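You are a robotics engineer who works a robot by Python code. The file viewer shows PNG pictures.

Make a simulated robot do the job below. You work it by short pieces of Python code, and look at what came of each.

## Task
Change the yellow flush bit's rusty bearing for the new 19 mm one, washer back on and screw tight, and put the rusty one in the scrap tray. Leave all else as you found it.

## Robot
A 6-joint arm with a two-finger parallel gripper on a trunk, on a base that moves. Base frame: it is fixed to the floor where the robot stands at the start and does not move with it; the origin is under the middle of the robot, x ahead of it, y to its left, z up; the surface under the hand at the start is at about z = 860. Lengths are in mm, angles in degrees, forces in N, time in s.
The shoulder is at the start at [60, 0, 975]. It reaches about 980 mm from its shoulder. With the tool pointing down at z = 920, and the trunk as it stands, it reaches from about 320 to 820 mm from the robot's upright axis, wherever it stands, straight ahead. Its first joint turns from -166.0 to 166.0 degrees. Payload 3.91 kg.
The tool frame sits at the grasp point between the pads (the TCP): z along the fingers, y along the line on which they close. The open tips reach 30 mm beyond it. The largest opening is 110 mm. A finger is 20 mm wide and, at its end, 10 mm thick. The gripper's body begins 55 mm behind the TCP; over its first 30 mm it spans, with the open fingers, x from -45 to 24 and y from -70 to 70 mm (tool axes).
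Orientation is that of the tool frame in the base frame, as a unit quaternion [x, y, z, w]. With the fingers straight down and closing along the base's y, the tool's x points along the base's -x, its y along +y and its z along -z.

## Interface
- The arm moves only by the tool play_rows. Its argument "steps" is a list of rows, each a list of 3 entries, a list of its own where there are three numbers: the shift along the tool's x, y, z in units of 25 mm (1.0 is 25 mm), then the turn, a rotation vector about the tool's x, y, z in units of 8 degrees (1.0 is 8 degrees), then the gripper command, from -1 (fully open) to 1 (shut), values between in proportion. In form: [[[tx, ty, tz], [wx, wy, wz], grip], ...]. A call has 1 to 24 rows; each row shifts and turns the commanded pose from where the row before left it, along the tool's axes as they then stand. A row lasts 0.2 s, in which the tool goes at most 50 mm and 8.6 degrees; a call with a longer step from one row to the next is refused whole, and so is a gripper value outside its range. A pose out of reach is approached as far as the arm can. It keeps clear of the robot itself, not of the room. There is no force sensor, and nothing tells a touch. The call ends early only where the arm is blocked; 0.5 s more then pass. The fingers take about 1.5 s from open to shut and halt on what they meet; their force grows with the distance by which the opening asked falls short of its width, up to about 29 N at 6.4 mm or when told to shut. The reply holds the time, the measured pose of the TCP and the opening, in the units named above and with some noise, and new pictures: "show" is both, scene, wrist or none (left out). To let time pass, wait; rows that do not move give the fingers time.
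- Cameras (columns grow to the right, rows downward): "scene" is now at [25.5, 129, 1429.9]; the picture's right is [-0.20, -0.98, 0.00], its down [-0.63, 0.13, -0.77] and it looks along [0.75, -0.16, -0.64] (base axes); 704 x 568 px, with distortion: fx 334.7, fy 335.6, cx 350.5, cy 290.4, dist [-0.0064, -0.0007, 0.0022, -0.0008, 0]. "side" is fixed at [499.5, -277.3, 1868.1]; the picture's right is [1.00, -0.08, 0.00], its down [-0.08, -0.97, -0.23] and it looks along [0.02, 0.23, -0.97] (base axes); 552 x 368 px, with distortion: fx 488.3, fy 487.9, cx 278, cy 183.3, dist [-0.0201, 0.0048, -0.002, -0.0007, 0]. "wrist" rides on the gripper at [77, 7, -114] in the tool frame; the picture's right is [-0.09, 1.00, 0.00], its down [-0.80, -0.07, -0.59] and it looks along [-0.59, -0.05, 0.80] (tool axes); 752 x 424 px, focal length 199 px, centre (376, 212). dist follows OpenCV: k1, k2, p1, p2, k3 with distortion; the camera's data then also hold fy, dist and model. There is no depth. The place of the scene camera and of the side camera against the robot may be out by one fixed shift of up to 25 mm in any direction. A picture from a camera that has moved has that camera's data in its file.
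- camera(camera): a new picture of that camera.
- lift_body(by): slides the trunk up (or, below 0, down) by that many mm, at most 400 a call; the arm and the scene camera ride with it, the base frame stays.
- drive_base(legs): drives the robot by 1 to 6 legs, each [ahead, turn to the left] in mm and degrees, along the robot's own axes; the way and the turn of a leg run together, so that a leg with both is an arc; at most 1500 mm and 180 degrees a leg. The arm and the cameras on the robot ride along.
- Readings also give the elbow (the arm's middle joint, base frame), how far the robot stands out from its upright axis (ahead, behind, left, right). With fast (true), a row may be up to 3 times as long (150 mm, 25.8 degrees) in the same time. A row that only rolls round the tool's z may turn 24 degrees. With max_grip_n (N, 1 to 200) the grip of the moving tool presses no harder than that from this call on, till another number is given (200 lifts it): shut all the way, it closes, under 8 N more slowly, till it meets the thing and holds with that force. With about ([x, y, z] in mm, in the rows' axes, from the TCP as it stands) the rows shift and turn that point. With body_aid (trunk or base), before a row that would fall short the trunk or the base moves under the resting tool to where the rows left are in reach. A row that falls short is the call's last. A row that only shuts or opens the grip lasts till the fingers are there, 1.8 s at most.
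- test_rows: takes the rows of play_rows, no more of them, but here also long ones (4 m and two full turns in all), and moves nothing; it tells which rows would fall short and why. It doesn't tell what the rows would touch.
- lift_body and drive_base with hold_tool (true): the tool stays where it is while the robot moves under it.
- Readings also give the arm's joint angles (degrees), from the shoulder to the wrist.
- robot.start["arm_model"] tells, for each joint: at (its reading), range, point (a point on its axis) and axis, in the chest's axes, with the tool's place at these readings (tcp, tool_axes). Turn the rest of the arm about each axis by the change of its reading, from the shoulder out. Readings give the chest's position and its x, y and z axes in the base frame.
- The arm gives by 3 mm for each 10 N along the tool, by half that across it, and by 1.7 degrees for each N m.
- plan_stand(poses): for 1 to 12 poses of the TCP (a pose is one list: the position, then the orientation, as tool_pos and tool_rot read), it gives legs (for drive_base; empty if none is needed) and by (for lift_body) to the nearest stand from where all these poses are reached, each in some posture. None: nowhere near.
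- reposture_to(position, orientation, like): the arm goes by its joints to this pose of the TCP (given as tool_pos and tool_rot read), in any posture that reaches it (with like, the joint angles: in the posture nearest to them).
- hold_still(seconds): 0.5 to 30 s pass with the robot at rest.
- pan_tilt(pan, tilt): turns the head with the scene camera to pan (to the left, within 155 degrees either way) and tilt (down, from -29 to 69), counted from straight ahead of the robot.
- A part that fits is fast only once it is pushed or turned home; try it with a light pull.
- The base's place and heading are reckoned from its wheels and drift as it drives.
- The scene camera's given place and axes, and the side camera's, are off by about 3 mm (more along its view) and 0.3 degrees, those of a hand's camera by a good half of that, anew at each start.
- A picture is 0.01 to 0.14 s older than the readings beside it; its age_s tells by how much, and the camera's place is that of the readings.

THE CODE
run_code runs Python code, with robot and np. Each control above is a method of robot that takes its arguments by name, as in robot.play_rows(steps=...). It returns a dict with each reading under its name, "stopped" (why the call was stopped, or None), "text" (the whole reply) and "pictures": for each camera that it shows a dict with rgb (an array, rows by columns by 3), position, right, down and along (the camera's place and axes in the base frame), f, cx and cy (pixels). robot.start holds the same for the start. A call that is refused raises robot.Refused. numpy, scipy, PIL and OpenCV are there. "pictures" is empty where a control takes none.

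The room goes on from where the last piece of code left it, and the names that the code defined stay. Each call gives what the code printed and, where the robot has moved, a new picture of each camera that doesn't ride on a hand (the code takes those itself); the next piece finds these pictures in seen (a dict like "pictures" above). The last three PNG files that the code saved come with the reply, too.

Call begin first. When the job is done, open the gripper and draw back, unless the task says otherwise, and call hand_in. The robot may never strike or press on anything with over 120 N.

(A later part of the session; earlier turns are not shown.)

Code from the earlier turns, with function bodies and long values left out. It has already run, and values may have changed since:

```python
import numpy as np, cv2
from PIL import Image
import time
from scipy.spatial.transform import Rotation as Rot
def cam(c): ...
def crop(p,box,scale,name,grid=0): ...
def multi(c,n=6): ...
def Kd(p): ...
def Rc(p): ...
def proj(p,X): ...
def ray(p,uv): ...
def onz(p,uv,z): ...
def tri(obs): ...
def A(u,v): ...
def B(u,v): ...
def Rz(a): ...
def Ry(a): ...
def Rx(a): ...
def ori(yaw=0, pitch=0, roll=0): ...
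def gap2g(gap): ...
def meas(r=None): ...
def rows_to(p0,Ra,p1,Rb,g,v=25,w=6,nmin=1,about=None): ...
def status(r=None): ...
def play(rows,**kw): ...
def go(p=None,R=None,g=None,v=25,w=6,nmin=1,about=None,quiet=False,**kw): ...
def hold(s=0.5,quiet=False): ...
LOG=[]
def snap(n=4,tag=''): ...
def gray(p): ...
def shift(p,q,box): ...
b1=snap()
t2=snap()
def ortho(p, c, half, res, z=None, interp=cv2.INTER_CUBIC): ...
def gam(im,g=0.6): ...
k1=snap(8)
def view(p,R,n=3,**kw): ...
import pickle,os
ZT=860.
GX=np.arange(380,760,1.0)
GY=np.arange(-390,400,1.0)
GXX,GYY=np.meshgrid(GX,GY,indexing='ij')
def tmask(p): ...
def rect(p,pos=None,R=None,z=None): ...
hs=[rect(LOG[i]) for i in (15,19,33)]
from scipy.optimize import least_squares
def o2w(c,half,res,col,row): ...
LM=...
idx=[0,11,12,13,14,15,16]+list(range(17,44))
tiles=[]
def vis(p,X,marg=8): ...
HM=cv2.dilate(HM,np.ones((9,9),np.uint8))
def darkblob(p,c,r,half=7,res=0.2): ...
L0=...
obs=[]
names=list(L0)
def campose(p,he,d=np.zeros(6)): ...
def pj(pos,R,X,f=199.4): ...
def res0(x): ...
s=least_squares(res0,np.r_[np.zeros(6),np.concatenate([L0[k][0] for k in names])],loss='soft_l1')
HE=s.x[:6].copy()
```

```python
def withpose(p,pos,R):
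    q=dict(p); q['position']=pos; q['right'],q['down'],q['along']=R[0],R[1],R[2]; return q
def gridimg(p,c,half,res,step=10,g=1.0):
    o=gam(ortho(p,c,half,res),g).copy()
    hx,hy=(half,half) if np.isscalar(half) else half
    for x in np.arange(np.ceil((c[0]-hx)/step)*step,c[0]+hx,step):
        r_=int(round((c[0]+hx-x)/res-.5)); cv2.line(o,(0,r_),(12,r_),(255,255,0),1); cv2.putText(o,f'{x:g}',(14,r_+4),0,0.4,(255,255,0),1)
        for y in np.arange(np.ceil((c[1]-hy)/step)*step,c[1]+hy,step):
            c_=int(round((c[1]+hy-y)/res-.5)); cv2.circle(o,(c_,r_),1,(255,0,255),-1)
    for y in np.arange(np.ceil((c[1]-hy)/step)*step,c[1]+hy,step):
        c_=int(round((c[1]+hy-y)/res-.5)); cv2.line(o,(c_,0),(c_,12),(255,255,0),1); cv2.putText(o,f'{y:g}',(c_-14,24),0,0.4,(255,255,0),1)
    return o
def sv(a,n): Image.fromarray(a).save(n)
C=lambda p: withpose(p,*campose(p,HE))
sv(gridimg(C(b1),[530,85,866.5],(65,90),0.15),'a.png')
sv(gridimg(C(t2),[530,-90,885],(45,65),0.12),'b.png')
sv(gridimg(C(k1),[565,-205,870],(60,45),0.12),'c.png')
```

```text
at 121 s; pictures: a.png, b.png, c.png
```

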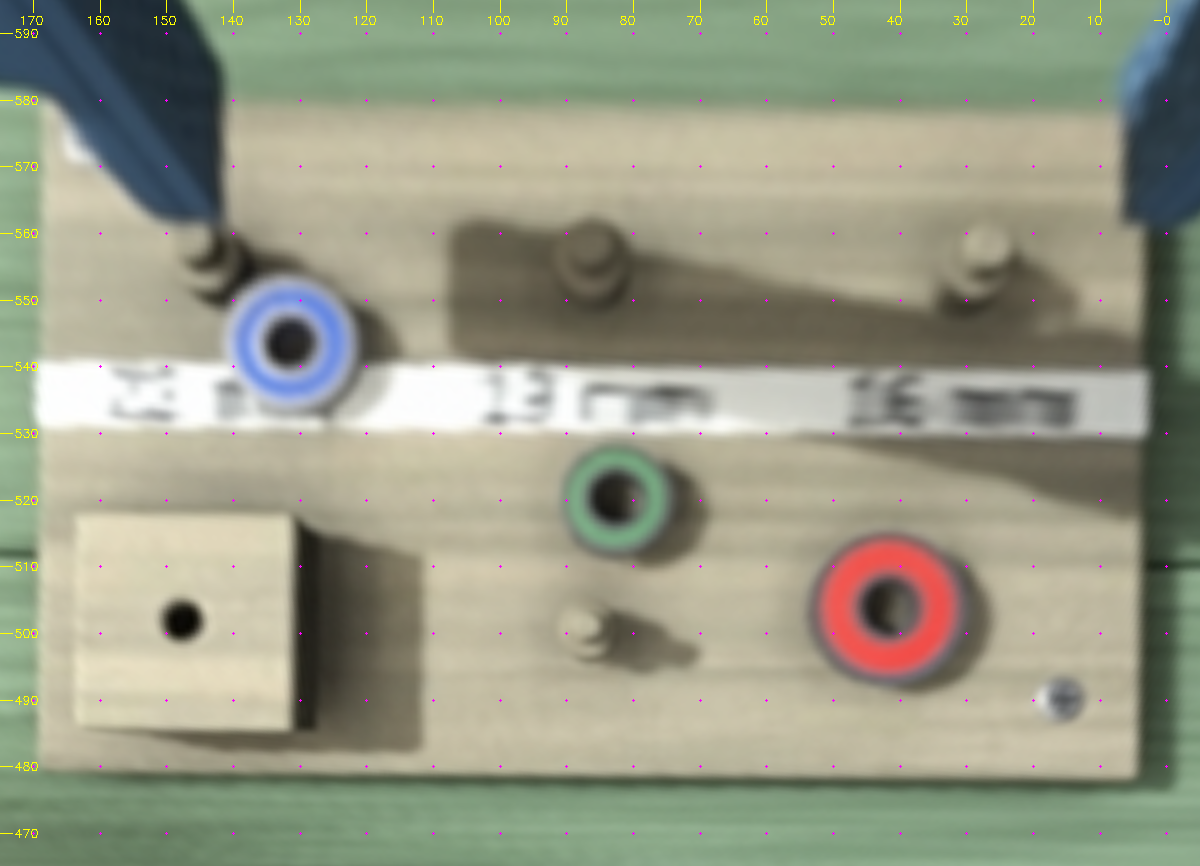

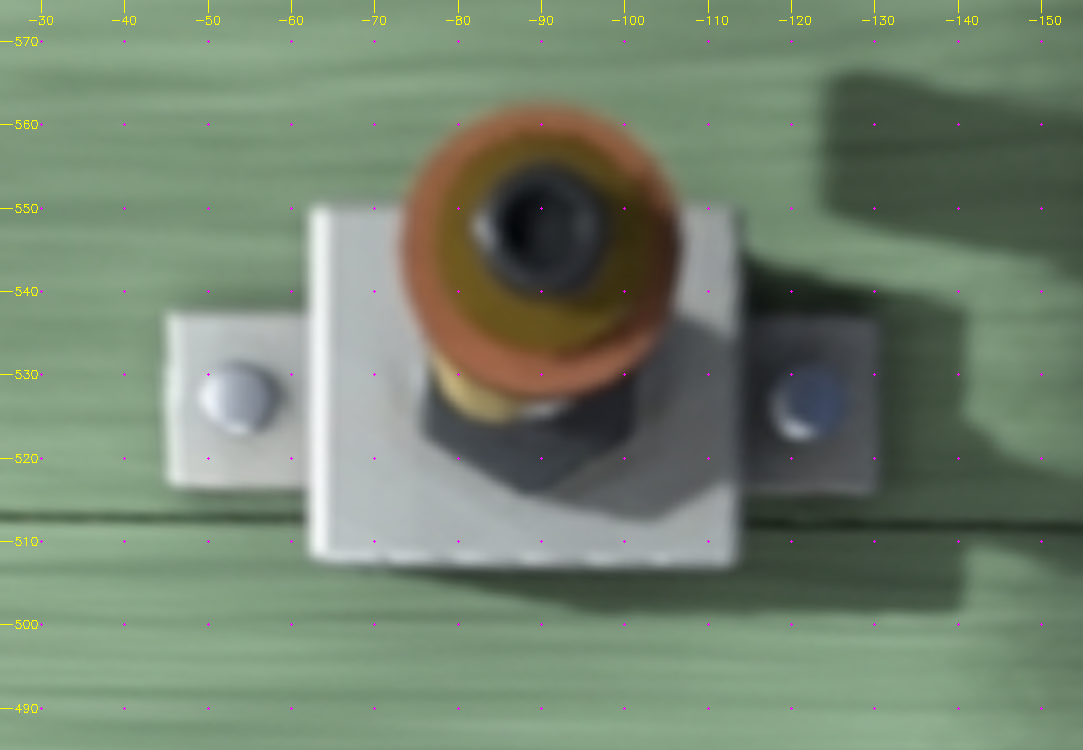

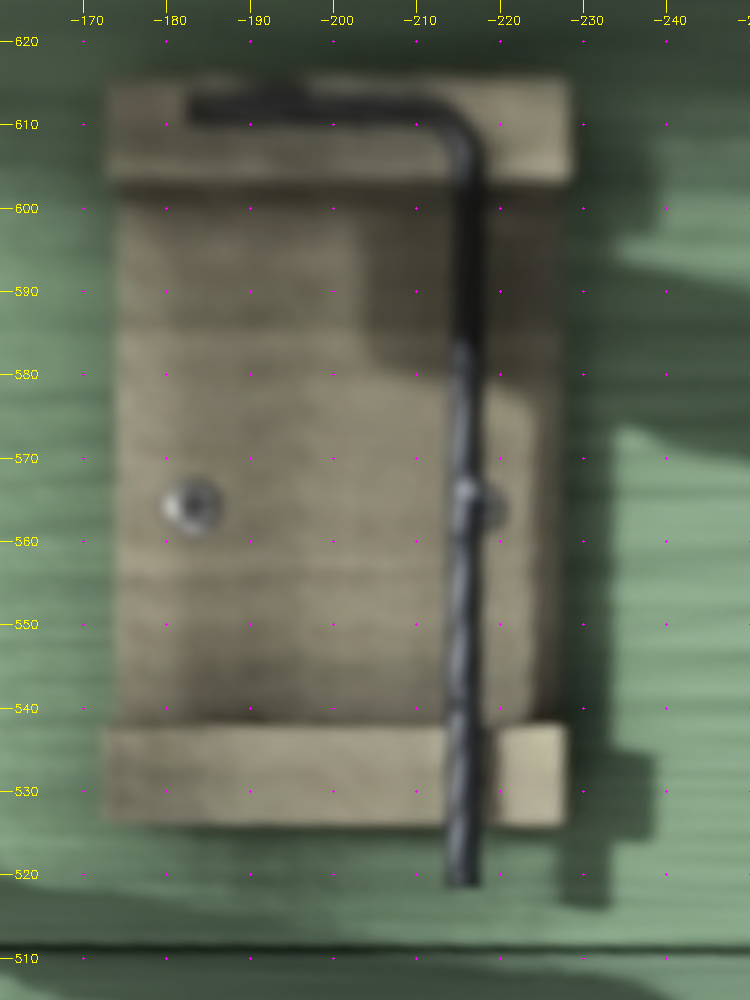

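```python
# edges: name: [axis of outward normal, sign, lateral coordinate at mid, ztop, slope, along from, along to, bottom usable]
ED={'bL':[1,+1,168.8,866.5,-0.008,484,574,1],'bR':[1,-1,3.8,866.5,-0.008,484,574,1],
    'bN':[0,-1,479,866.5,0.008,10,162,1],'bF':[0,1,578.8,866.5,0.008,10,162,1],
    'tL':[1,1,-39.5,863,-0.008,520,536,1],'tR':[1,-1,-135.5,863,-0.008,520,536,1],
    'hN':[0,-1,507.5,885,0.008,-108,-68,0],'hF':[0,1,550,885,0.008,-108,-68,0],
    'rL':[1,1,-173,864,-0.008,544,598,1],'rR':[1,-1,-228,864,-0.008,544,598,1],
    'rN':[0,-1,526,871,0.008,-210,-178,1],'rF':[0,1,616,871,0.008,-225,-176,1]}
EN=list(ED)
def samp(img,pos,R,P):
    uv=pj(pos,R,P).astype(np.float32)
    return cv2.remap(img,uv[...,0],uv[...,1],cv2.INTER_CUBIC),uv
def bp(pos,R,uv,z):
    v=np.concatenate([(uv-[376,212])/199.4,np.ones(uv.shape[:-1]+(1,))],-1)@R
    return pos+v*((z-pos[2])/v[...,2])[...,None]
def edge_obs(p,pos,R,rng=2.5):
    img=p['rgb'].astype(np.float32); out=[]
    for ei,k in enumerate(EN):
        ax,sg,a,zt,sl,s0,s1,bot=ED[k]; sm=(s0+s1)/2
        nseg=max(1,int(round((s1-s0)/18)))
        for b in range(nseg):
            ss=np.linspace(s0+(s1-s0)*b/nseg,s0+(s1-s0)*(b+1)/nseg,12); sc=ss.mean(); a0=a+sl*(sc-sm)
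            top=(pos[ax]-a0)*sg<0
            if not top and not bot: continue
            z=zt if top else ZT
            Xc=np.zeros(3);Xc[ax]=a0;Xc[1-ax]=sc;Xc[2]=z
            if ((Xc-pos)@R[2])<40: continue
            nrm=np.zeros(3);nrm[ax]=sg; tv=np.zeros(3);tv[1-ax]=1
            u0=pj(pos,R,Xc); du=pj(pos,R,Xc+nrm)-u0; dt=pj(pos,R,Xc+tv)-u0
            mmpp=np.linalg.norm(dt)/abs(du[0]*dt[1]-du[1]*dt[0])
            if mmpp>2.6: continue
            ts=np.arange(-rng-3,rng+3.01,0.2)*mmpp
            P=np.zeros((len(ss),len(ts),3)); P[...,ax]=(a+sl*(ss-sm))[:,None]+sg*ts[None]; P[...,1-ax]=ss[:,None]; P[...,2]=z
            v,uv=samp(img,pos,R,P)
            if uv[...,0].min()<2 or uv[...,0].max()>749 or uv[...,1].min()<2 or uv[...,1].max()>421: continue
            c=v[...,1]-v[...,0]
            inn=v[:,:5].mean(1); ou=v[:,-5:].mean(1)
            good=(ou[:,1]>1.1*ou[:,0])&(ou[:,1]>1.1*ou[:,2])&(inn[:,1]<1.06*inn[:,0])&(inn[:,1]>0.85*inn[:,0])&(inn[:,2]>0.6*inn[:,0])&(inn.max(1)<248)&(HM0[uv[:,len(ts)//2,1].astype(int),uv[:,len(ts)//2,0].astype(int)]==0)
            if good.sum()<9: continue
            pr=c[good].mean(0); g=np.convolve(np.gradient(pr),cv2.getGaussianKernel(15,2.5).ravel(),'same')
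            j=15+g[15:-15].argmax()
            if g[j]*5<3 or j in(15,len(ts)-16): continue
            dj=(g[j-1]-g[j+1])/(2*(g[j-1]+g[j+1]-2*g[j])); t=ts[j]+dj*0.2*mmpp
            sc=ss[good].mean(); Xc[1-ax]=sc; Xc[ax]=a+sl*(sc-sm)+sg*t
            out.append((ei,top,pj(pos,R,Xc),mmpp*0.22))
    return out
HM0=np.zeros((424,752),np.uint8)
cv2.fillPoly(HM0,[np.array([[220,240],[522,220],[545,240],[552,268],[628,368],[628,392],[550,424],[220,424],[138,392],[140,372],[204,288],[202,276]])],1)
BS=20
def bsum(a): 
    n0,n1=a.shape[0]//BS,a.shape[1]//BS
    return a[:n0*BS,:n1*BS].reshape(n0,BS,n1,BS).sum((1,3))
def prep(h,m):
    h=np.clip(h,-0.05,0.05).astype(np.float32)
    m=cv2.erode(m.astype(np.uint8),np.ones((3,3),np.uint8)).astype(np.float32)
    gx,gy=np.gradient(h); return h,m,gx,gy
def lk(Aa,Bb,minncc=0.55):
    h1,m1,x1,y1=Aa;h2,m2,x2,y2=Bb; m=m1*m2
    n=bsum(m); s11=bsum(h1*h1*m)+1e-9; s22=bsum(h2*h2*m)+1e-9; s12=bsum(h1*h2*m); ncc=s12/np.sqrt(s11*s22)
    ok=(n>200)&(ncc>minncc)
    if not ok.any(): return []
    # gain-normalised LK
    def up(a): return np.pad(np.kron(a,np.ones((BS,BS),np.float32)),((0,h1.shape[0]-a.shape[0]*BS),(0,h1.shape[1]-a.shape[1]*BS)))
    k1_=up(np.sqrt(n/s11).astype(np.float32))*m;k2_=up(np.sqrt(n/s22).astype(np.float32))*m
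    r=h1*k1_-h2*k2_; ax=x1*k1_;ay=y1*k1_;bx=x2*k2_;by=y2*k2_
    Axx=bsum(ax*bx);Ayy=bsum(ay*by);Axy=bsum(ax*by+ay*bx)/2; b0=bsum((ax+bx)/2*r);b1_=bsum((ay+by)/2*r)
    out=[]
    for i,j in zip(*np.nonzero(ok)):
        M=np.array([[Axx[i,j],Axy[i,j]],[Axy[i,j],Ayy[i,j]]],float)
        w_,V=np.linalg.eigh(M); s2=max(2*(1-ncc[i,j]),0.1)*25
        X=np.array([GX[i*BS]+BS/2-.5,GY[j*BS]+BS/2-.5])
        for q in (0,1):
            if w_[q]<=0: continue
            sig=np.sqrt(s2/w_[q]+0.08**2)
            if sig>1.5: continue
            d=V[:,q]@np.array([b0[i,j],b1_[i,j]])/w_[q]
            out.append((X[0],X[1],V[0,q],V[1,q],d,sig))
    return out
t0=time.time()
POS=[campose(p,HE) for p in LOG]
i,j=11,33
for z in (856,857,858,859,860,861):
    o=np.array(lk(prep(*rect(LOG[11],*POS[11],z)),prep(*rect(LOG[0],*POS[0],z))))
    print(z,len(o),np.median(o[:,4]*np.sign(o[:,2]))) if len(o) else print(z,0)
print(len(edge_obs(LOG[11],*POS[11])),time.time()-t0)
```

```text
856 101 0.8294447448247977
857 109 0.7991161991208756
858 125 0.724645423225013
859 130 0.5278143313420202
860 139 0.35897720241921405
861 161 0.24454898436713604
28 0.7691175937652588
at 121 s; pictures: none, as the robot has not moved
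```

```python
import scipy.sparse as sp, scipy.sparse.linalg as spl
def jac(pos,X,n2):
    # X (k,3), n2 (k,2): d(n.X)/d(dC,domega[deg]), d/dz
    w=X-pos; n3=np.c_[n2,-(n2*w[:,:2]).sum(1)/w[:,2]]
    return np.c_[n3,np.cross(w,n3)*np.pi/180],-n3[:,2]
def upd(pr,d): return pr[0]+d[:3],pr[1]@Rot.from_rotvec(np.radians(d[3:])).as_matrix().T
def prior_res(p,pr,he):
    pos,R=campose(p,he); return np.r_[pr[0]-pos,np.degrees(Rot.from_matrix(pr[1].T@R).as_rotvec())]
SIGP=np.array([.6,.6,.6,.04,.04,.04])
def BA(ids,iters=3,npair=7):
    global HE,ZT
    N=len(ids)
    for it in range(iters):
        RE={i:prep(*rect(LOG[i],*POS[i])) for i in ids}
        mm=np.array([RE[i][1][::8,::8].ravel() for i in ids]); ov=mm@mm.T
        rg=np.random.default_rng(it); pairs=set()
        for a in range(N):
            cand=[b for b in range(N) if b!=a and ov[a,b]>150]
            for b in rg.permutation(cand)[:npair]: pairs.add((min(a,b),max(a,b)))
        rows=[];rhs=[];kind=[]; NP=6*N+7+3*len(EN); iH=6*N; iZ=iH+6; iE=iZ+1
        for a,b in pairs:
            o=np.array(lk(RE[ids[a]],RE[ids[b]]))
            if len(o)==0: continue
            X=np.c_[o[:,:2],np.full(len(o),ZT)]; n2=o[:,2:4]
            Ja,za=jac(POS[ids[a]][0],X,n2);Jb,zb=jac(POS[ids[b]][0],X,n2)
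            M=np.zeros((len(o),NP),np.float32); M[:,6*a:6*a+6]=Ja; M[:,6*b:6*b+6]=-Jb; M[:,iZ]=za-zb
            # feature in a is at X-d, in b at X
            rows.append(sp.csr_matrix(M/o[:,5:6])); rhs.append(o[:,4]/o[:,5]); kind+= [0]*len(o)
        for a,i in enumerate(ids):
            for ei,top,uv,sg_ in edge_obs(LOG[i],*POS[i]):
                ax,sg,a0,zt,sl,s0,s1,bot=ED[EN[ei]]; z=zt if top else ZT
                X=bp(*POS[i],uv,z); n2=np.zeros((1,2));n2[0,ax]=1; ds=X[1-ax]-(s0+s1)/2
                J,jz=jac(POS[i][0],X[None],n2); M=np.zeros((1,NP)); M[0,6*a:6*a+6]=J[0]
                M[0,iE+3*ei]=-1; M[0,iE+3*ei+2]=-ds; M[0,iE+3*ei+1 if top else iZ]=jz[0]
                rows.append(sp.csr_matrix(M/sg_)); rhs.append([-(X[ax]-a0-sl*ds)/sg_]); kind.append(1)
            r0=prior_res(LOG[i],POS[i],HE); M=np.zeros((6,NP)); M[:,6*a:6*a+6]=np.eye(6)
            for q in range(6): M[:,iH+q]=(prior_res(LOG[i],POS[i],HE+np.eye(6)[q]*1e-3)-r0)/1e-3
            rows.append(sp.csr_matrix(M/SIGP[:,None])); rhs.append(-r0/SIGP); kind+=[2]*6
        M=np.zeros((6+3*len(EN),NP)); sH=np.array([2,2,2,.3,.3,.3]); M[:6,iH:iH+6]=np.diag(1/sH); M[6:,iE:]=np.diag(np.tile([1/5,1/3,1/.01],len(EN)))
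        rows.append(sp.csr_matrix(M)); rhs.append(np.r_[-HE/sH,np.zeros(3*len(EN))]); kind+=[3]*len(M)
        Am=sp.vstack(rows).tocsr().astype(float); bb=np.concatenate(rhs); kind=np.array(kind); w=np.ones(len(bb)); base_w=np.where(kind==0,0.15,1.)
        for k in range(8):
            H=(Am.T@sp.diags(w*base_w)@Am).toarray(); x=np.linalg.solve(H,Am.T@(w*base_w*bb)); e=Am@x-bb
            w=np.where(kind<2,1/(1+(e/1.5)**2),1)
        for a,i in enumerate(ids): POS[i]=upd(POS[i],x[6*a:6*a+6])
        HE=HE+x[iH:iH+6]; ZT+=x[iZ]
        for ei,k in enumerate(EN): ED[k][2]+=x[iE+3*ei];ED[k][3]+=x[iE+3*ei+1];ED[k][4]+=x[iE+3*ei+2]
        pr=np.array([prior_res(LOG[i],POS[i],HE) for i in ids]); Cv=np.sqrt(np.diag(np.linalg.inv(H)))
        print(it,[(int((kind==k).sum()),round(1.48*np.median(abs(e[kind==k])),2)) for k in (0,1,2)],'step',abs(x[:iH].reshape(-1,6)).mean(0).round(2),'HE',HE.round(2),'ZT',round(ZT,2),'prior',pr.std(0).round(3),flush=True)
    print('sd',Cv[iH:iH+7].round(2))
t0=time.time(); ZT=859.
BA(list(range(44)),6,4); print(time.time()-t0)
for k in ED: print(k,np.round(ED[k],3))
```

```text
0 [(15020, np.float64(0.79)), (1153, np.float64(0.82)), (264, np.float64(0.93))] step [0.55 0.54 0.6  0.09 0.05 0.05] HE [ 0.45 -0.9   1.68  0.16 -0.04  0.05] ZT 858.01 prior [0.637 0.577 0.659 0.027 0.021 0.05 ]
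1 [(21211, np.float64(0.59)), (1188, np.float64(0.74)), (264, np.float64(0.82))] step [0.14 0.14 0.51 0.02 0.03 0.02] HE [ 0.46 -0.47  1.36  0.12 -0.05  0.07] ZT 858.38 prior [0.572 0.586 0.608 0.028 0.018 0.055]
2 [(21929, np.float64(0.59)), (1183, np.float64(0.74)), (264, np.float64(0.85))] step [0.04 0.08 0.2  0.01 0.01 0.01] HE [ 0.39 -0.35  1.2   0.12 -0.05  0.06] ZT 858.54 prior [0.591 0.576 0.609 0.027 0.02  0.054]
3 [(21249, np.float64(0.6)), (1182, np.float64(0.76)), (264, np.float64(0.86))] step [0.04 0.09 0.08 0.01 0.01 0.  ] HE [ 0.46 -0.3   1.16  0.12 -0.04  0.07] ZT 858.6 prior [0.59  0.583 0.615 0.028 0.019 0.056]
4 [(20010, np.float64(0.59)), (1182, np.float64(0.73)), (264, np.float64(0.88))] step [0.04 0.07 0.04 0.01 0.01 0.01] HE [ 0.45 -0.3   1.15  0.12 -0.04  0.07] ZT 858.65 prior [0.593 0.575 0.608 0.031 0.02  0.055]
5 [(23084, np.float64(0.61)), (1184, np.float64(0.75)), (264, np.float64(0.86))] step [0.03 0.06 0.04 0.01 0.01 0.  ] HE [ 0.45 -0.29  1.11  0.12 -0.04  0.07] ZT 858.68 prior [0.59  0.581 0.614 0.028 0.02  0.055]
sd [0.13 0.34 0.46 0.01 0.03 0.03 0.56]
47.39716148376465
bL [  1.      1.    168.127 868.207  -0.007 484.    574.      1.   ]
bR [  1.     -1.      3.989 869.95   -0.008 484.    574.      1.   ]
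bN [  0.     -1.    478.93  868.263   0.008  10.    162.      1.   ]
bF [  0.      1.    579.02  867.982   0.007  10.    162.      1.   ]
tL [  1.      1.    -41.198 865.326  -0.008 520.    536.      1.   ]
tR [   1.      -1.    -136.855  867.173   -0.005  520.     536.       1.   ]
hN [   0.      -1.     504.488  883.283    0.035 -108.     -68.       0.   ]
hF [   0.       1.     549.927  886.983   -0.002 -108.     -68.       0.   ]
rL [   1.       1.    -171.475  865.796   -0.007  544.     598.       1.   ]
rR [   1.      -1.    -226.541  867.139   -0.006  544.     598.       1.   ]
rN [   0.      -1.     527.258  879.298    0.014 -210.    -178.       1.   ]
rF [   0.       1.     617.994  868.756    0.009 -225.    -176.       1.   ]
at 121 s; pictures: none, as the robot has not moved
```

```python
mt=np.array([p['mR'].T@(p['position']-p['mp']) for p in LOG]); print(mt.mean(0),mt.std(0))
mR_=Rot.from_matrix([Rc(p)@p['mR'] for p in LOG]).mean().as_matrix()
MT=mt.mean(0)+mR_.T@HE[:3]; MR=Rot.from_rotvec(np.radians(HE[3:])).as_matrix()@mR_
print(MT,MR)
def toolof(pr):
    R=pr[1].T@MR; return pr[0]-R@MT,R
e=np.array([np.r_[toolof(POS[i])[0]-LOG[i]['cp'],np.degrees(Rot.from_matrix(toolof(POS[i])[1]@LOG[i]['cR'].T).as_rotvec())] for i in range(44)]); print('vs cmd',e.mean(0).round(2),e.std(0).round(2))
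e=np.array([toolof(POS[i])[0]-LOG[i]['mp'] for i in range(44)]); print('vs meas',e.mean(0).round(2),e.std(0).round(2))
REF={i:prep(*rect(LOG[i],*POS[i])) for i in [0]+list(range(11,44))}
def locate(p,nref=6,iters=3,verbose=False,init=None):
    pr0=campose(p,HE)
    # average with the tool reading
    pos0=0.5*(pr0[0]+p['mp']+p['mR']@MT); pr0=(pos0,pr0[1]); pr=pr0 if init is None else init
    for it in range(iters):
        Rr=prep(*rect(p,*pr))
        if it==0:
            sc={i:(Rr[1][::8,::8]*REF[i][1][::8,::8]).sum()/(1+np.linalg.norm(POS[i][0]-pr[0])/150) for i in REF}
            best=sorted(sc,key=lambda i:-sc[i])[:nref]
        Js=[];bs=[];kind=[]
        for i in best:
            o=np.array(lk(Rr,REF[i]))
            if len(o)==0: continue
            J,_=jac(pr[0],np.c_[o[:,:2],np.full(len(o),ZT)],o[:,2:4]); Js.append(J/o[:,5:6]); bs.append(o[:,4]/o[:,5]); kind+=[0]*len(o)
        for ei,top,uv,sg_ in edge_obs(p,*pr):
            ax,sg,a0,zt,sl,s0,s1,bot=ED[EN[ei]]; X=bp(*pr,uv,zt if top else ZT); n2=np.zeros((1,2));n2[0,ax]=1
            J,_=jac(pr[0],X[None],n2); Js.append(J/sg_); bs.append([-(X[ax]-a0-sl*(X[1-ax]-(s0+s1)/2))/sg_]); kind.append(1)
        r0=np.r_[pr[0]-pr0[0],np.degrees(Rot.from_matrix(pr[1].T@pr0[1]).as_rotvec())]; sP=np.array([.5,.5,.5,.03,.03,.05])
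        Js.append(np.diag(1/sP)); bs.append(-r0/sP); kind+=[2]*6
        Am=np.vstack(Js); bb=np.concatenate(bs); kind=np.array(kind); w=np.ones(len(bb)); bw=np.where(kind==0,0.2,1.)
        for k in range(8):
            H=Am.T@(Am*(w*bw)[:,None]); x=np.linalg.solve(H,Am.T@(w*bw*bb)); e=Am@x-bb; w=np.where(kind<2,1/(1+(e/1.5)**2),1)
        pr=upd(pr,x)
    q=withpose(p,*pr); q['tp'],q['tR']=toolof(pr); q['sd']=np.sqrt(np.diag(np.linalg.inv(H)))[:3]; q['n']=((kind==0).sum(),(kind==1).sum())
    if verbose: print('tool',q['tp'].round(2),'-cmd',(q['tp']-q['cp']).round(2),'-meas',(q['tp']-q['mp']).round(1),'rot-cmd',np.degrees(Rot.from_matrix(q['tR']@q['cR'].T).as_rotvec()).round(2),'sd',q['sd'].round(2),'n',int(q['n'][0]),int(q['n'][1]),'gap',q['gap'])
    return q
V=[withpose(LOG[i],*POS[i]) for i in range(44)]
t0=time.time()
for i in (1,5,6,14): q=locate(LOG[i],verbose=True); print('  ',(q['position']-POS[i][0]).round(2))
print(time.time()-t0)
tiles=[]
for z in (978,981,984):
    tiles.append(np.hstack([gridimg(V[i],[527,-88,z],14,0.1,5,0.6) for i in (12,13,14,19,22)]))
sv(np.vstack(tiles),'a.png')
```

```text
[  76.97593849    6.92822064 -113.80955096] [1.02752712 0.90535168 0.77390373]
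[  76.51516635    7.34080296 -112.7446035 ] [[-0.08648635  0.99625267 -0.00085228]
 [-0.80009752 -0.06996747 -0.59577555]
 [-0.59360262 -0.05084454  0.80315052]]
vs cmd [-0.6   0.09  1.29  0.03  0.02  0.08] [0.57 0.6  0.54 0.12 0.11 0.13]
vs meas [-0.3   0.11 -0.02] [0.64 0.79 0.59]
tool [518.59  76.14 961.05] -cmd [-1.41  1.14  1.05] -meas [-0.1 -0.9  0.1] rot-cmd [-0.08 -0.04 -0.02] sd [0.08 0.1  0.06] n 1739 33 gap 110.0
   [-0.01 -0.04  0.02]
tool [519.06  74.89 960.86] -cmd [-0.94 -0.11  0.86] -meas [-1.1  0.2  0.3] rot-cmd [-0.06 -0.03 -0.02] sd [0.08 0.09 0.06] n 1758 35 gap 110.0
   [-0.07  0.09 -0.04]
tool [519.21  73.92 961.98] -cmd [-0.79 -1.08  1.98] -meas [-0.1 -1.5 -0.4] rot-cmd [-0.05 -0.03 -0.02] sd [0.09 0.1  0.06] n 1682 32 gap 110.0
   [ 0.05 -0.06  0.03]
tool [589.71 -89.88 936.87] -cmd [-0.29  0.12  1.87] -meas [0.4 1.  0.6] rot-cmd [-0.06 -0.03 -0.01] sd [0.07 0.09 0.05] n 1389 17 gap 110.0
   [-0.02 -0.05 -0.  ]
2.618567943572998
at 121 s; pictures: a.png
```

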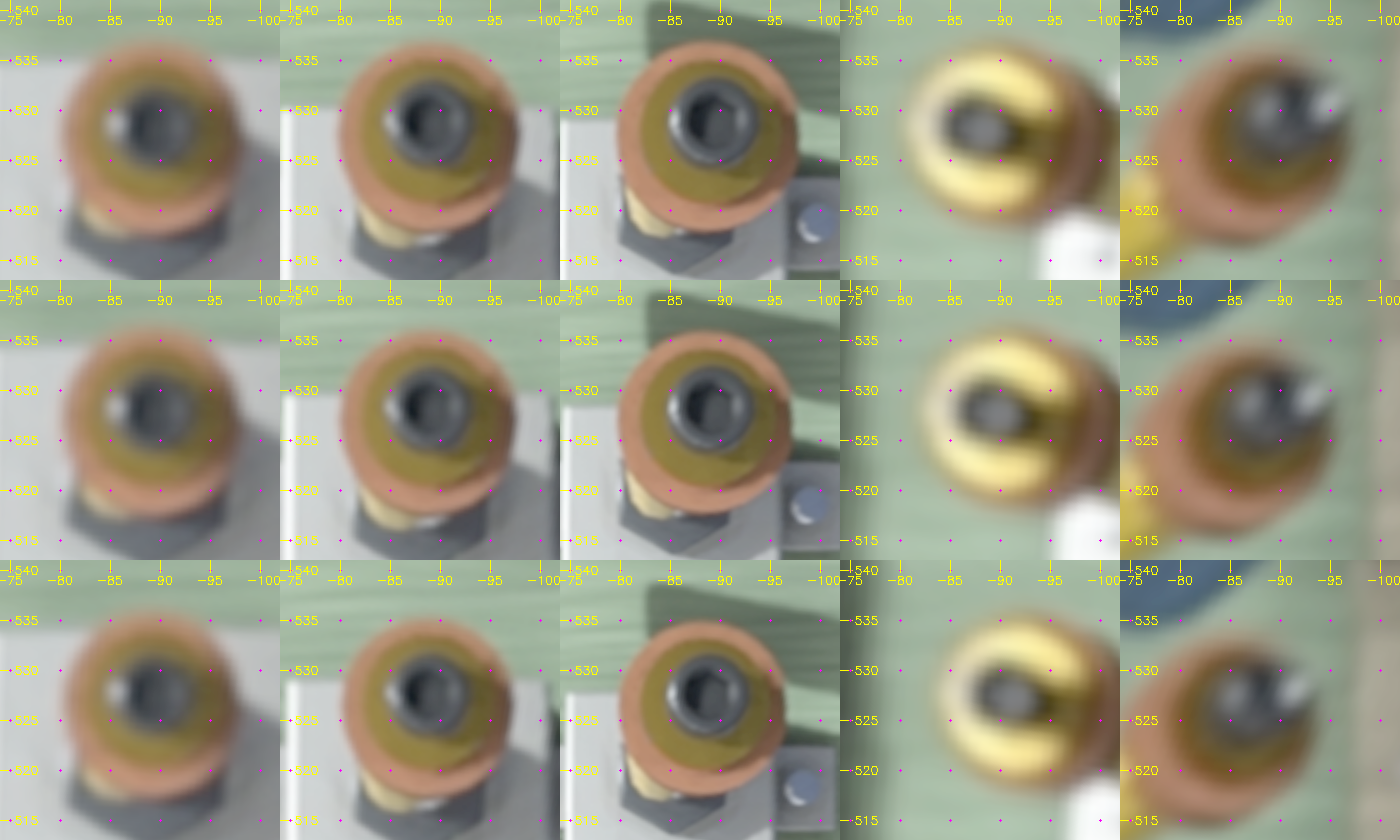

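```python
def look(n=4,verbose=True,wait=0.6):
    if wait: hold(wait,True)
    return locate(snap(n),verbose=verbose)
go([590,80,960],quiet=True); go(g=1.0,quiet=True); 
go([595,20,950],quiet=True); f0=look()
go([592,-45,925],quiet=True,v=20); o1=look(6)
go([597,-88,920],quiet=True,v=15); o2=look(6)
go([592,-135,925],quiet=True,v=15); o3=look(6)
tl=[]
for o in (o1,o2,o3):
    u,v=proj(o,[527.2,-88.8,978])[0].astype(int); tl.append(np.array(crop(gam(o['rgb'],0.65),(u-62,v-55,u+62,v+55),4.5,'a.png')))
sv(np.hstack(tl),'a.png')
crop(gam(f0['rgb'],0.6),(336,160,416,250),12,'b.png'); crop(o2,(0,0,752,424),2,'c.png')
```

```text
tool [595.71  19.89 952.18] -cmd [ 0.71 -0.11  2.18] -meas [-0.3  0.4  1.1] rot-cmd [-0.01  0.23  0.02] sd [0.09 0.1  0.07] n 1133 25 gap 0.0
tool [591.72 -45.04 925.92] -cmd [-0.28 -0.04  0.92] -meas [-0.9 -0.2  0.4] rot-cmd [0.   0.27 0.03] sd [0.08 0.11 0.07] n 1116 18 gap 0.0
tool [597.18 -88.08 920.41] -cmd [ 0.18 -0.08  0.41] -meas [ 0.2 -1.3  0.7] rot-cmd [-0.01  0.23  0.01] sd [0.08 0.09 0.07] n 1105 19 gap 0.0
tool [ 593.15 -135.68  924.29] -cmd [ 1.15 -0.68 -0.71] -meas [-0.4 -0.8 -0.8] rot-cmd [-0.03  0.26  0.  ] sd [0.08 0.1  0.08] n 1028 20 gap 0.0
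at 131 s; pictures: scene, side, a.png, b.png, c.png
```

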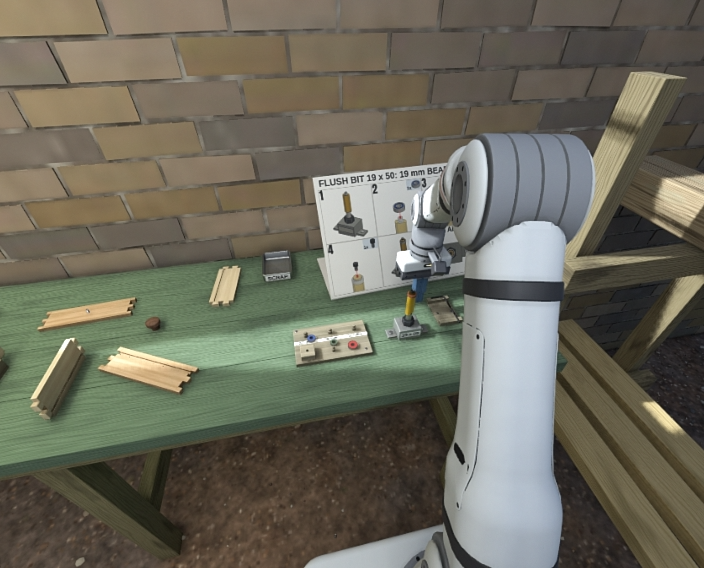

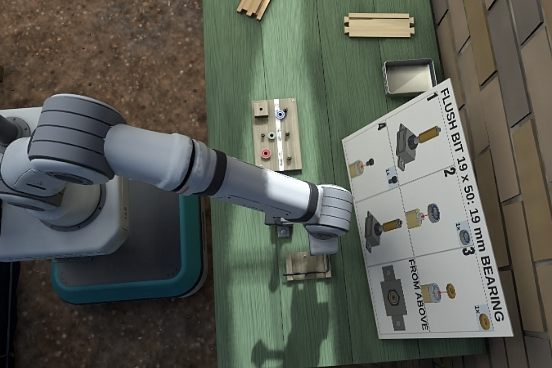

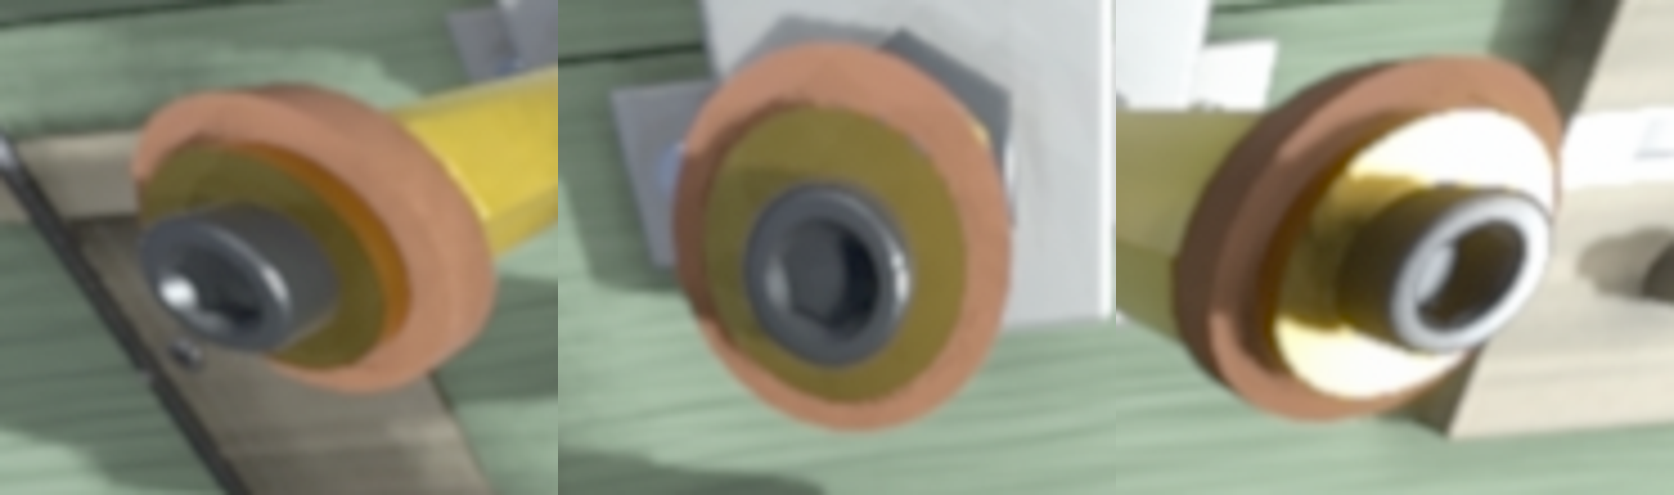

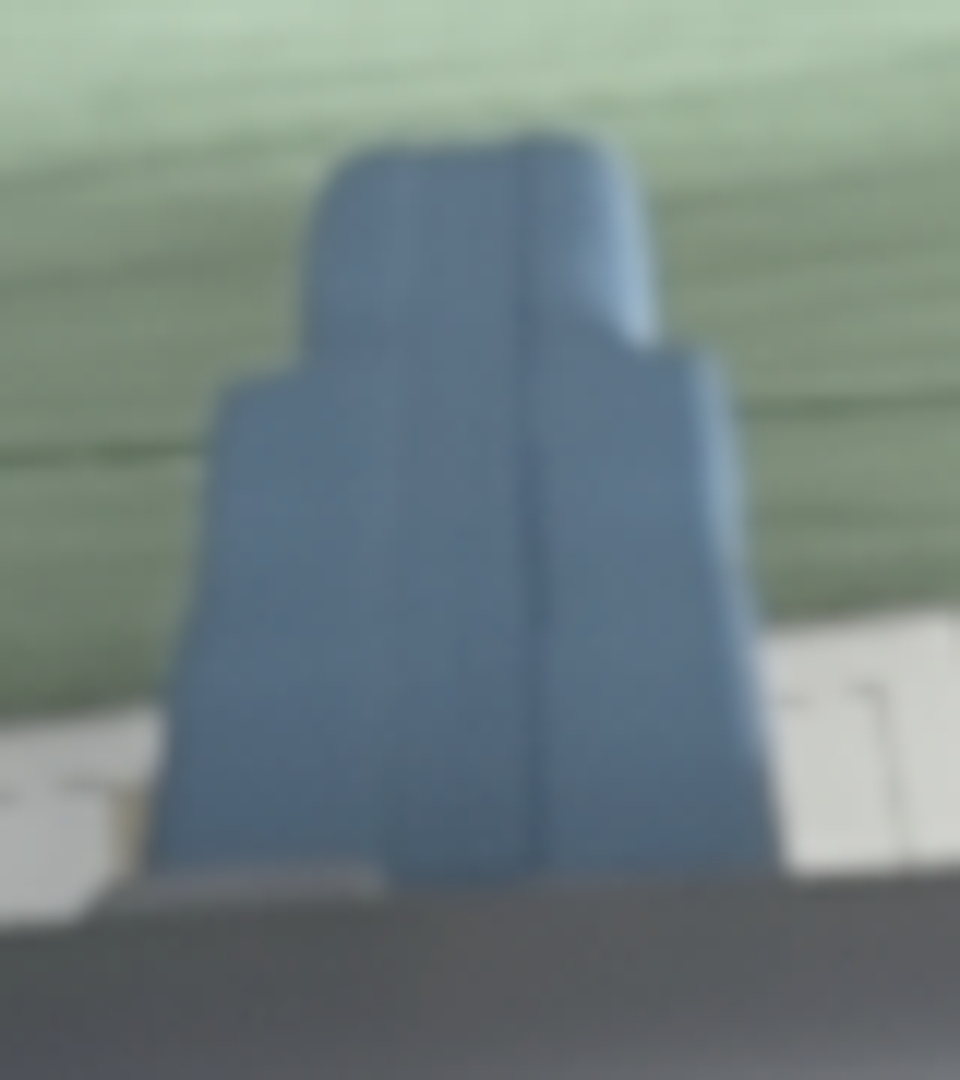

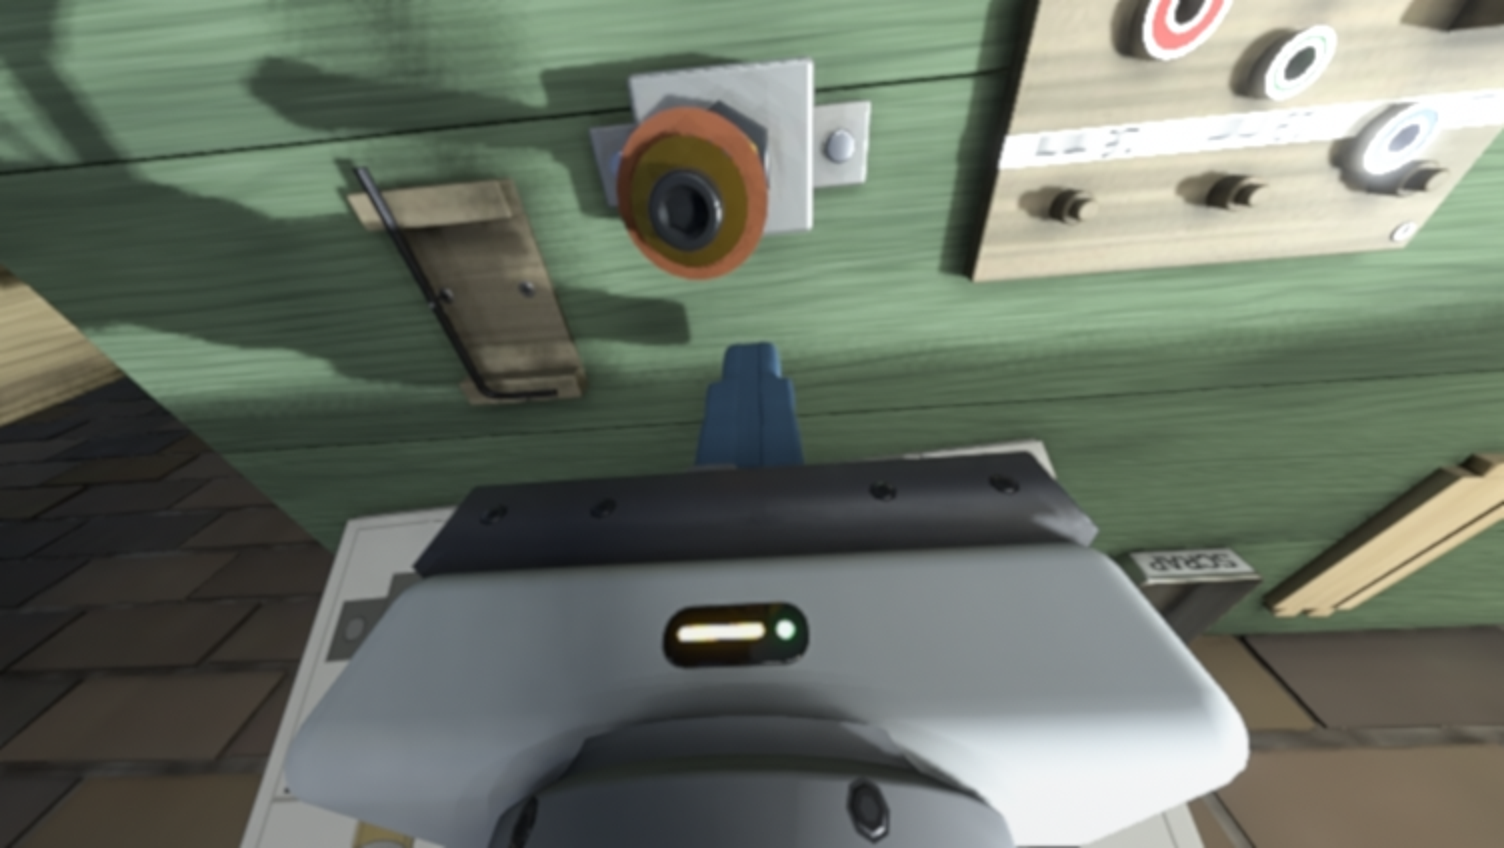

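```python
OV=[o1,o2,o3]
def tp_(t,x,y):
    u,v=proj(OV[t],[527.2,-88.8,978])[0].astype(int)
    return np.array([u-62+(x-558*t)/4.5-.5,v-55+y/4.5-.5])
pts={'bt':[(0,134,160),(0,160,107),(0,205,92),(0,360,391),(1,674,220),(1,830,43),(1,1012,250),(1,860,431),(1,720,100),(1,975,370),(1,720,360),(2,1540,80),(2,1560,130),(2,1215,340),(2,1260,405),(2,1320,420)],
'bb':[(0,310,86),(0,370,106),(0,440,160),(0,485,230),(0,494,285),(2,1175,285),(2,1200,205),(2,1280,115),(2,1350,75)],
'wt':[(0,138,200),(0,165,160),(0,210,144),(0,385,315),(0,360,358),(0,310,368),(1,706,240),(1,825,106),(1,966,265),(1,850,402),(2,1490,110),(2,1555,160),(2,1350,395),(2,1275,320),(2,1340,185)],
'wb':[(0,280,148),(0,340,183),(0,392,240),(0,411,295),(2,1257,280),(2,1290,205)],
'st':[(0,138,255),(0,160,220),(0,190,335),(1,746,270),(1,825,185),(1,912,275),(1,835,367),(2,1500,190),(2,1552,240),(2,1440,352)],
'sb':[(0,240,203),(0,300,228),(0,335,280),(2,1340,280),(2,1380,205)]}
def rs_(x):
    cx,cy,zbb,zbt,zwt,zst,rb,rw,rs=x; m={'bt':(zbt,rb),'bb':(zbb,rb),'wt':(zwt,rw),'wb':(zbt,rw),'st':(zst,rs),'sb':(zwt,rs)}; out=[]
    for k in pts:
        for t,a,b in pts[k]:
            X=onz(OV[t],tp_(t,a,b),m[k][0]); out.append(np.hypot(X[0]-cx,X[1]-cy)-m[k][1])
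    return out
s=least_squares(rs_,[527.2,-88.8,968,974,976,981,9.5,7,4.25],loss='soft_l1',f_scale=0.15); print(s.x.round(2),np.std(s.fun))
def circ(c,r,z=None,n=72):
    a=np.linspace(0,2*np.pi,n+1); return np.c_[c[0]+r*np.cos(a),c[1]+r*np.sin(a),np.full(n+1,c[2] if z is None else z)]
def overlay(p,ctr,half,scale,curves,g=0.65,dots=False):
    u,v=proj(p,ctr)[0].astype(int); hx,hy=(half,half) if np.isscalar(half) else half
    im=np.array(Image.fromarray(gam(p['rgb'],g)).crop((u-hx,v-hy,u+hx,v+hy)).resize((int(2*hx*scale),int(2*hy*scale)),Image.BICUBIC))
    cols=[(0,255,255),(255,0,255),(255,255,0),(255,60,60),(0,255,0),(255,255,255)]
    for i,c in enumerate(curves):
        uv=(proj(p,c)-[u-hx,v-hy]+.5)*scale-.5
        if dots or len(uv)==1:
            for q in uv: cv2.circle(im,(int(q[0]*16),int(q[1]*16)),20,cols[i%6],-1,cv2.LINE_AA,4)
        else: cv2.polylines(im,[(uv*16).astype(np.int32)],False,cols[i%6],1,cv2.LINE_AA,4)
    return im
cx,cy,zbb,zbt,zwt,zst,rb,rw,rs=s.x; AX=np.array([cx,cy])
cv_=[circ(AX,rb,zbb),circ(AX,rb,zbt),circ(AX,rw,zbt),circ(AX,rw,zwt),circ(AX,rs,zwt),circ(AX,rs,zst)]
sv(np.hstack([overlay(o,[cx,cy,978],(62,55),4.5,cv_,dots=True) for o in OV]),'a.png')
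sv(np.hstack([gridimg(o,[cx,cy,zst],6,0.02,2,0.5) for o in (o2,V[14])]),'b.png')
def T2W(q,P): return q['tp']+np.atleast_2d(np.array(P,float))@q['tR'].T
def finger(q,gap):
    out=[]
    for sg in (1,-1):
        y0=sg*gap/2;y1=sg*(gap/2+10)
        out.append(T2W(q,[[10,y0,0],[10,y0,30],[10,y1,30],[10,y1,15]])); out.append(T2W(q,[[10,y0,30],[-10,y0,30],[-10,y0,0]]))
    return out
V11=dict(V[11]);V11['tp'],V11['tR']=toolof(POS[11])
sv(np.vstack([overlay(f0,T2W(f0,[0,0,25])[0],(100,30),8,finger(f0,0)),overlay(V11,T2W(V11,[0,0,25])[0],(100,30),8,finger(V11,110))]),'c.png')
```

```text
[527.68 -88.97 971.06 976.98 979.74 984.29   9.35   6.93   3.94] 0.19550493901255916
at 131 s; pictures: a.png, b.png, c.png
```

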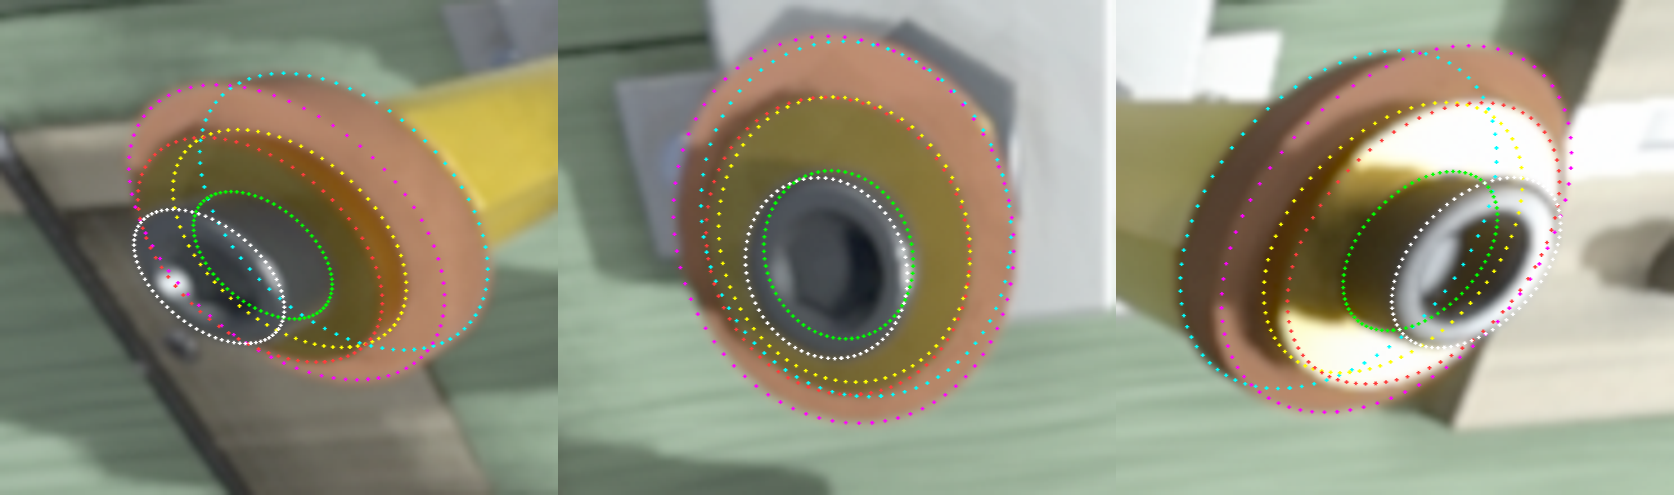

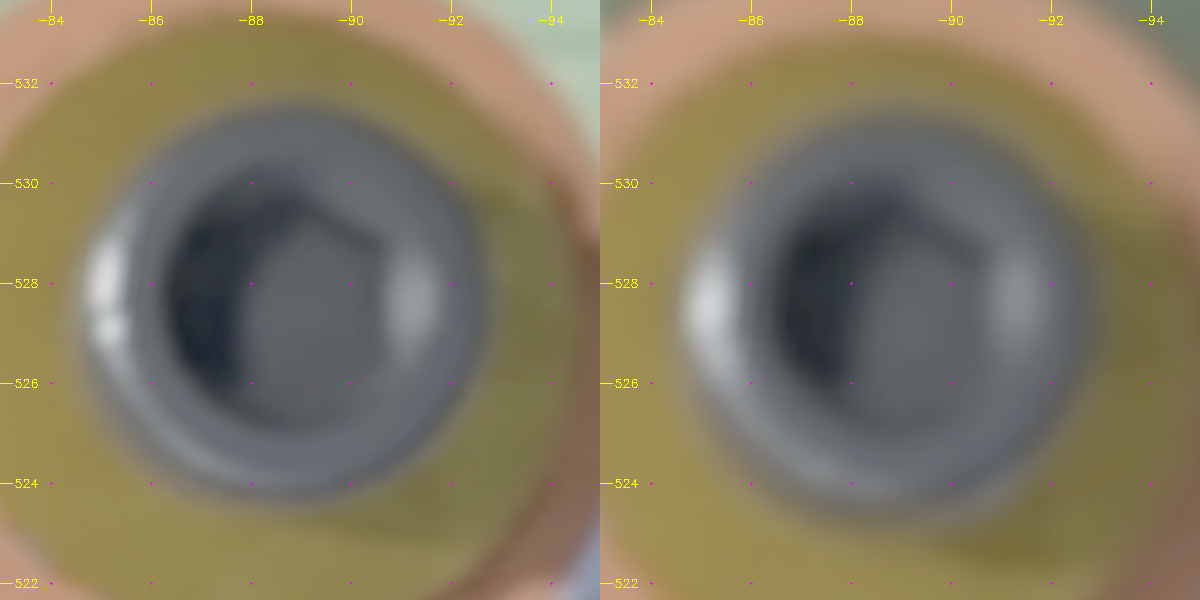

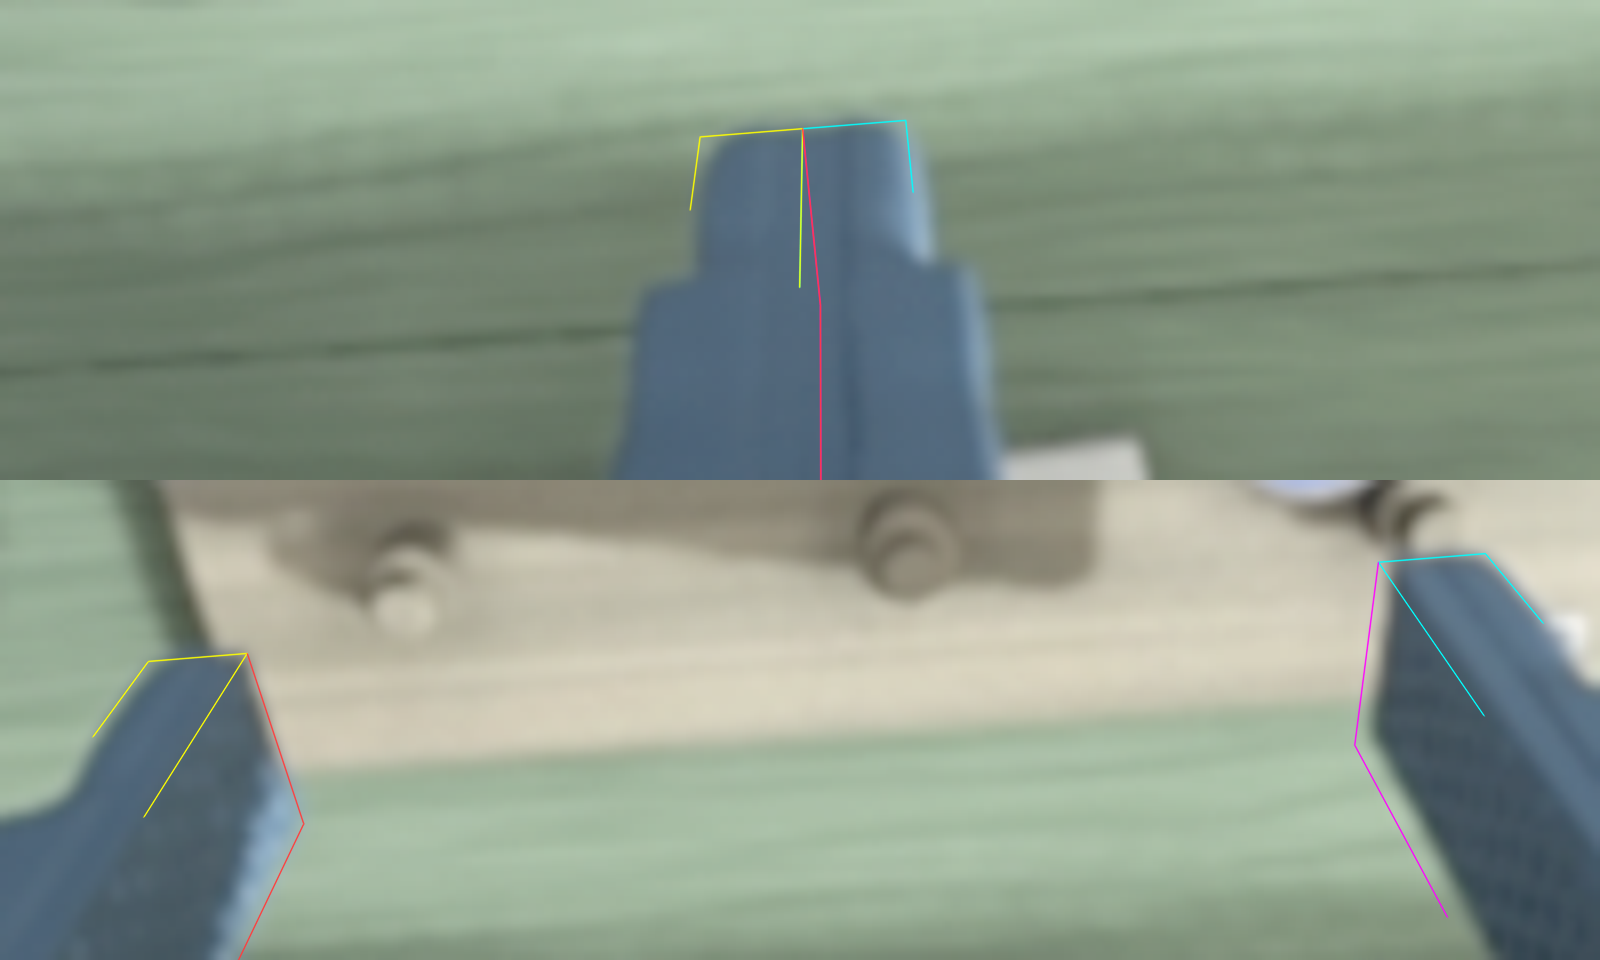

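```python
for key in ('mp','cp'):
    Am=[];bb=[]
    for i in range(44):
        R=toolof(POS[i])[1]; Am.append(np.c_[np.eye(3),R]); bb.append(POS[i][0]-LOG[i][key])
    Am=np.vstack(Am);bb=np.concatenate(bb); x=np.linalg.lstsq(Am,bb,rcond=None)[0]; e=Am@x-bb
    print(key,x.round(2),e.std().round(2),(np.sqrt(np.diag(np.linalg.inv(Am.T@Am)))*e.std()).round(2))
print(MT)
# finger silhouettes in the tool frame
def toolimg(q,x,yr,zr,res=0.05):
    ys=np.arange(yr[0],yr[1],res)+res/2; zs=np.arange(zr[0],zr[1],res)+res/2
    Z,Y=np.meshgrid(zs,ys,indexing='ij'); P=np.stack([np.full_like(Y,x),Y,Z],-1)
    uv=pj(MT,MR,P).astype(np.float32); return cv2.remap(q['rgb'],uv[...,0],uv[...,1],cv2.INTER_CUBIC),ys,zs
for q in (f0,o1,o3):
    im,ys,zs=toolimg(q,10,(-25,25),(-10,40)); c=im[...,2].astype(float)-im[...,1]
    for z in (25,20,5,-5):
        j=np.searchsorted(zs,z); pr=c[j-20:j+20].mean(0); g=np.gradient(cv2.GaussianBlur(pr[None],(0,0),8)[0]); a,b=ys[g.argmax()],ys[g.argmin()]; print(z,round(a,2),round(b,2),round((a+b)/2,2),end=' | ')
    pr=c[:,400:600].mean(1); print('tip',zs[np.gradient(cv2.GaussianBlur(pr[None],(0,0),8)[0]).argmin()])
sv(gam(toolimg(f0,10,(-25,25),(-10,40))[0]),'a.png')
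```

```text
mp [  -0.53    0.2    -1.28   76.17    7.21 -114.01] 0.66 [0.13 0.13 0.76 0.13 0.13 0.76]
cp [  -0.75    0.2    -0.81   76.29    7.18 -114.86] 0.54 [0.11 0.11 0.62 0.11 0.11 0.62]
[  76.51516635    7.34080296 -112.7446035 ]
25 -8.82 10.48 0.83 | 20 -9.22 11.13 0.95 | 5 -8.77 11.18 1.2 | -5 -13.12 14.68 0.78 | tip 30.57500000000058
25 -8.37 10.38 1.0 | 20 -8.82 10.83 1.0 | 5 -8.67 11.28 1.3 | -5 -13.07 14.68 0.8 | tip 30.075000000000564
25 -8.57 10.18 0.8 | 20 -8.97 10.48 0.75 | 5 -8.77 10.83 1.03 | -5 -13.22 14.33 0.55 | tip 30.025000000000567
at 131 s; pictures: a.png
```

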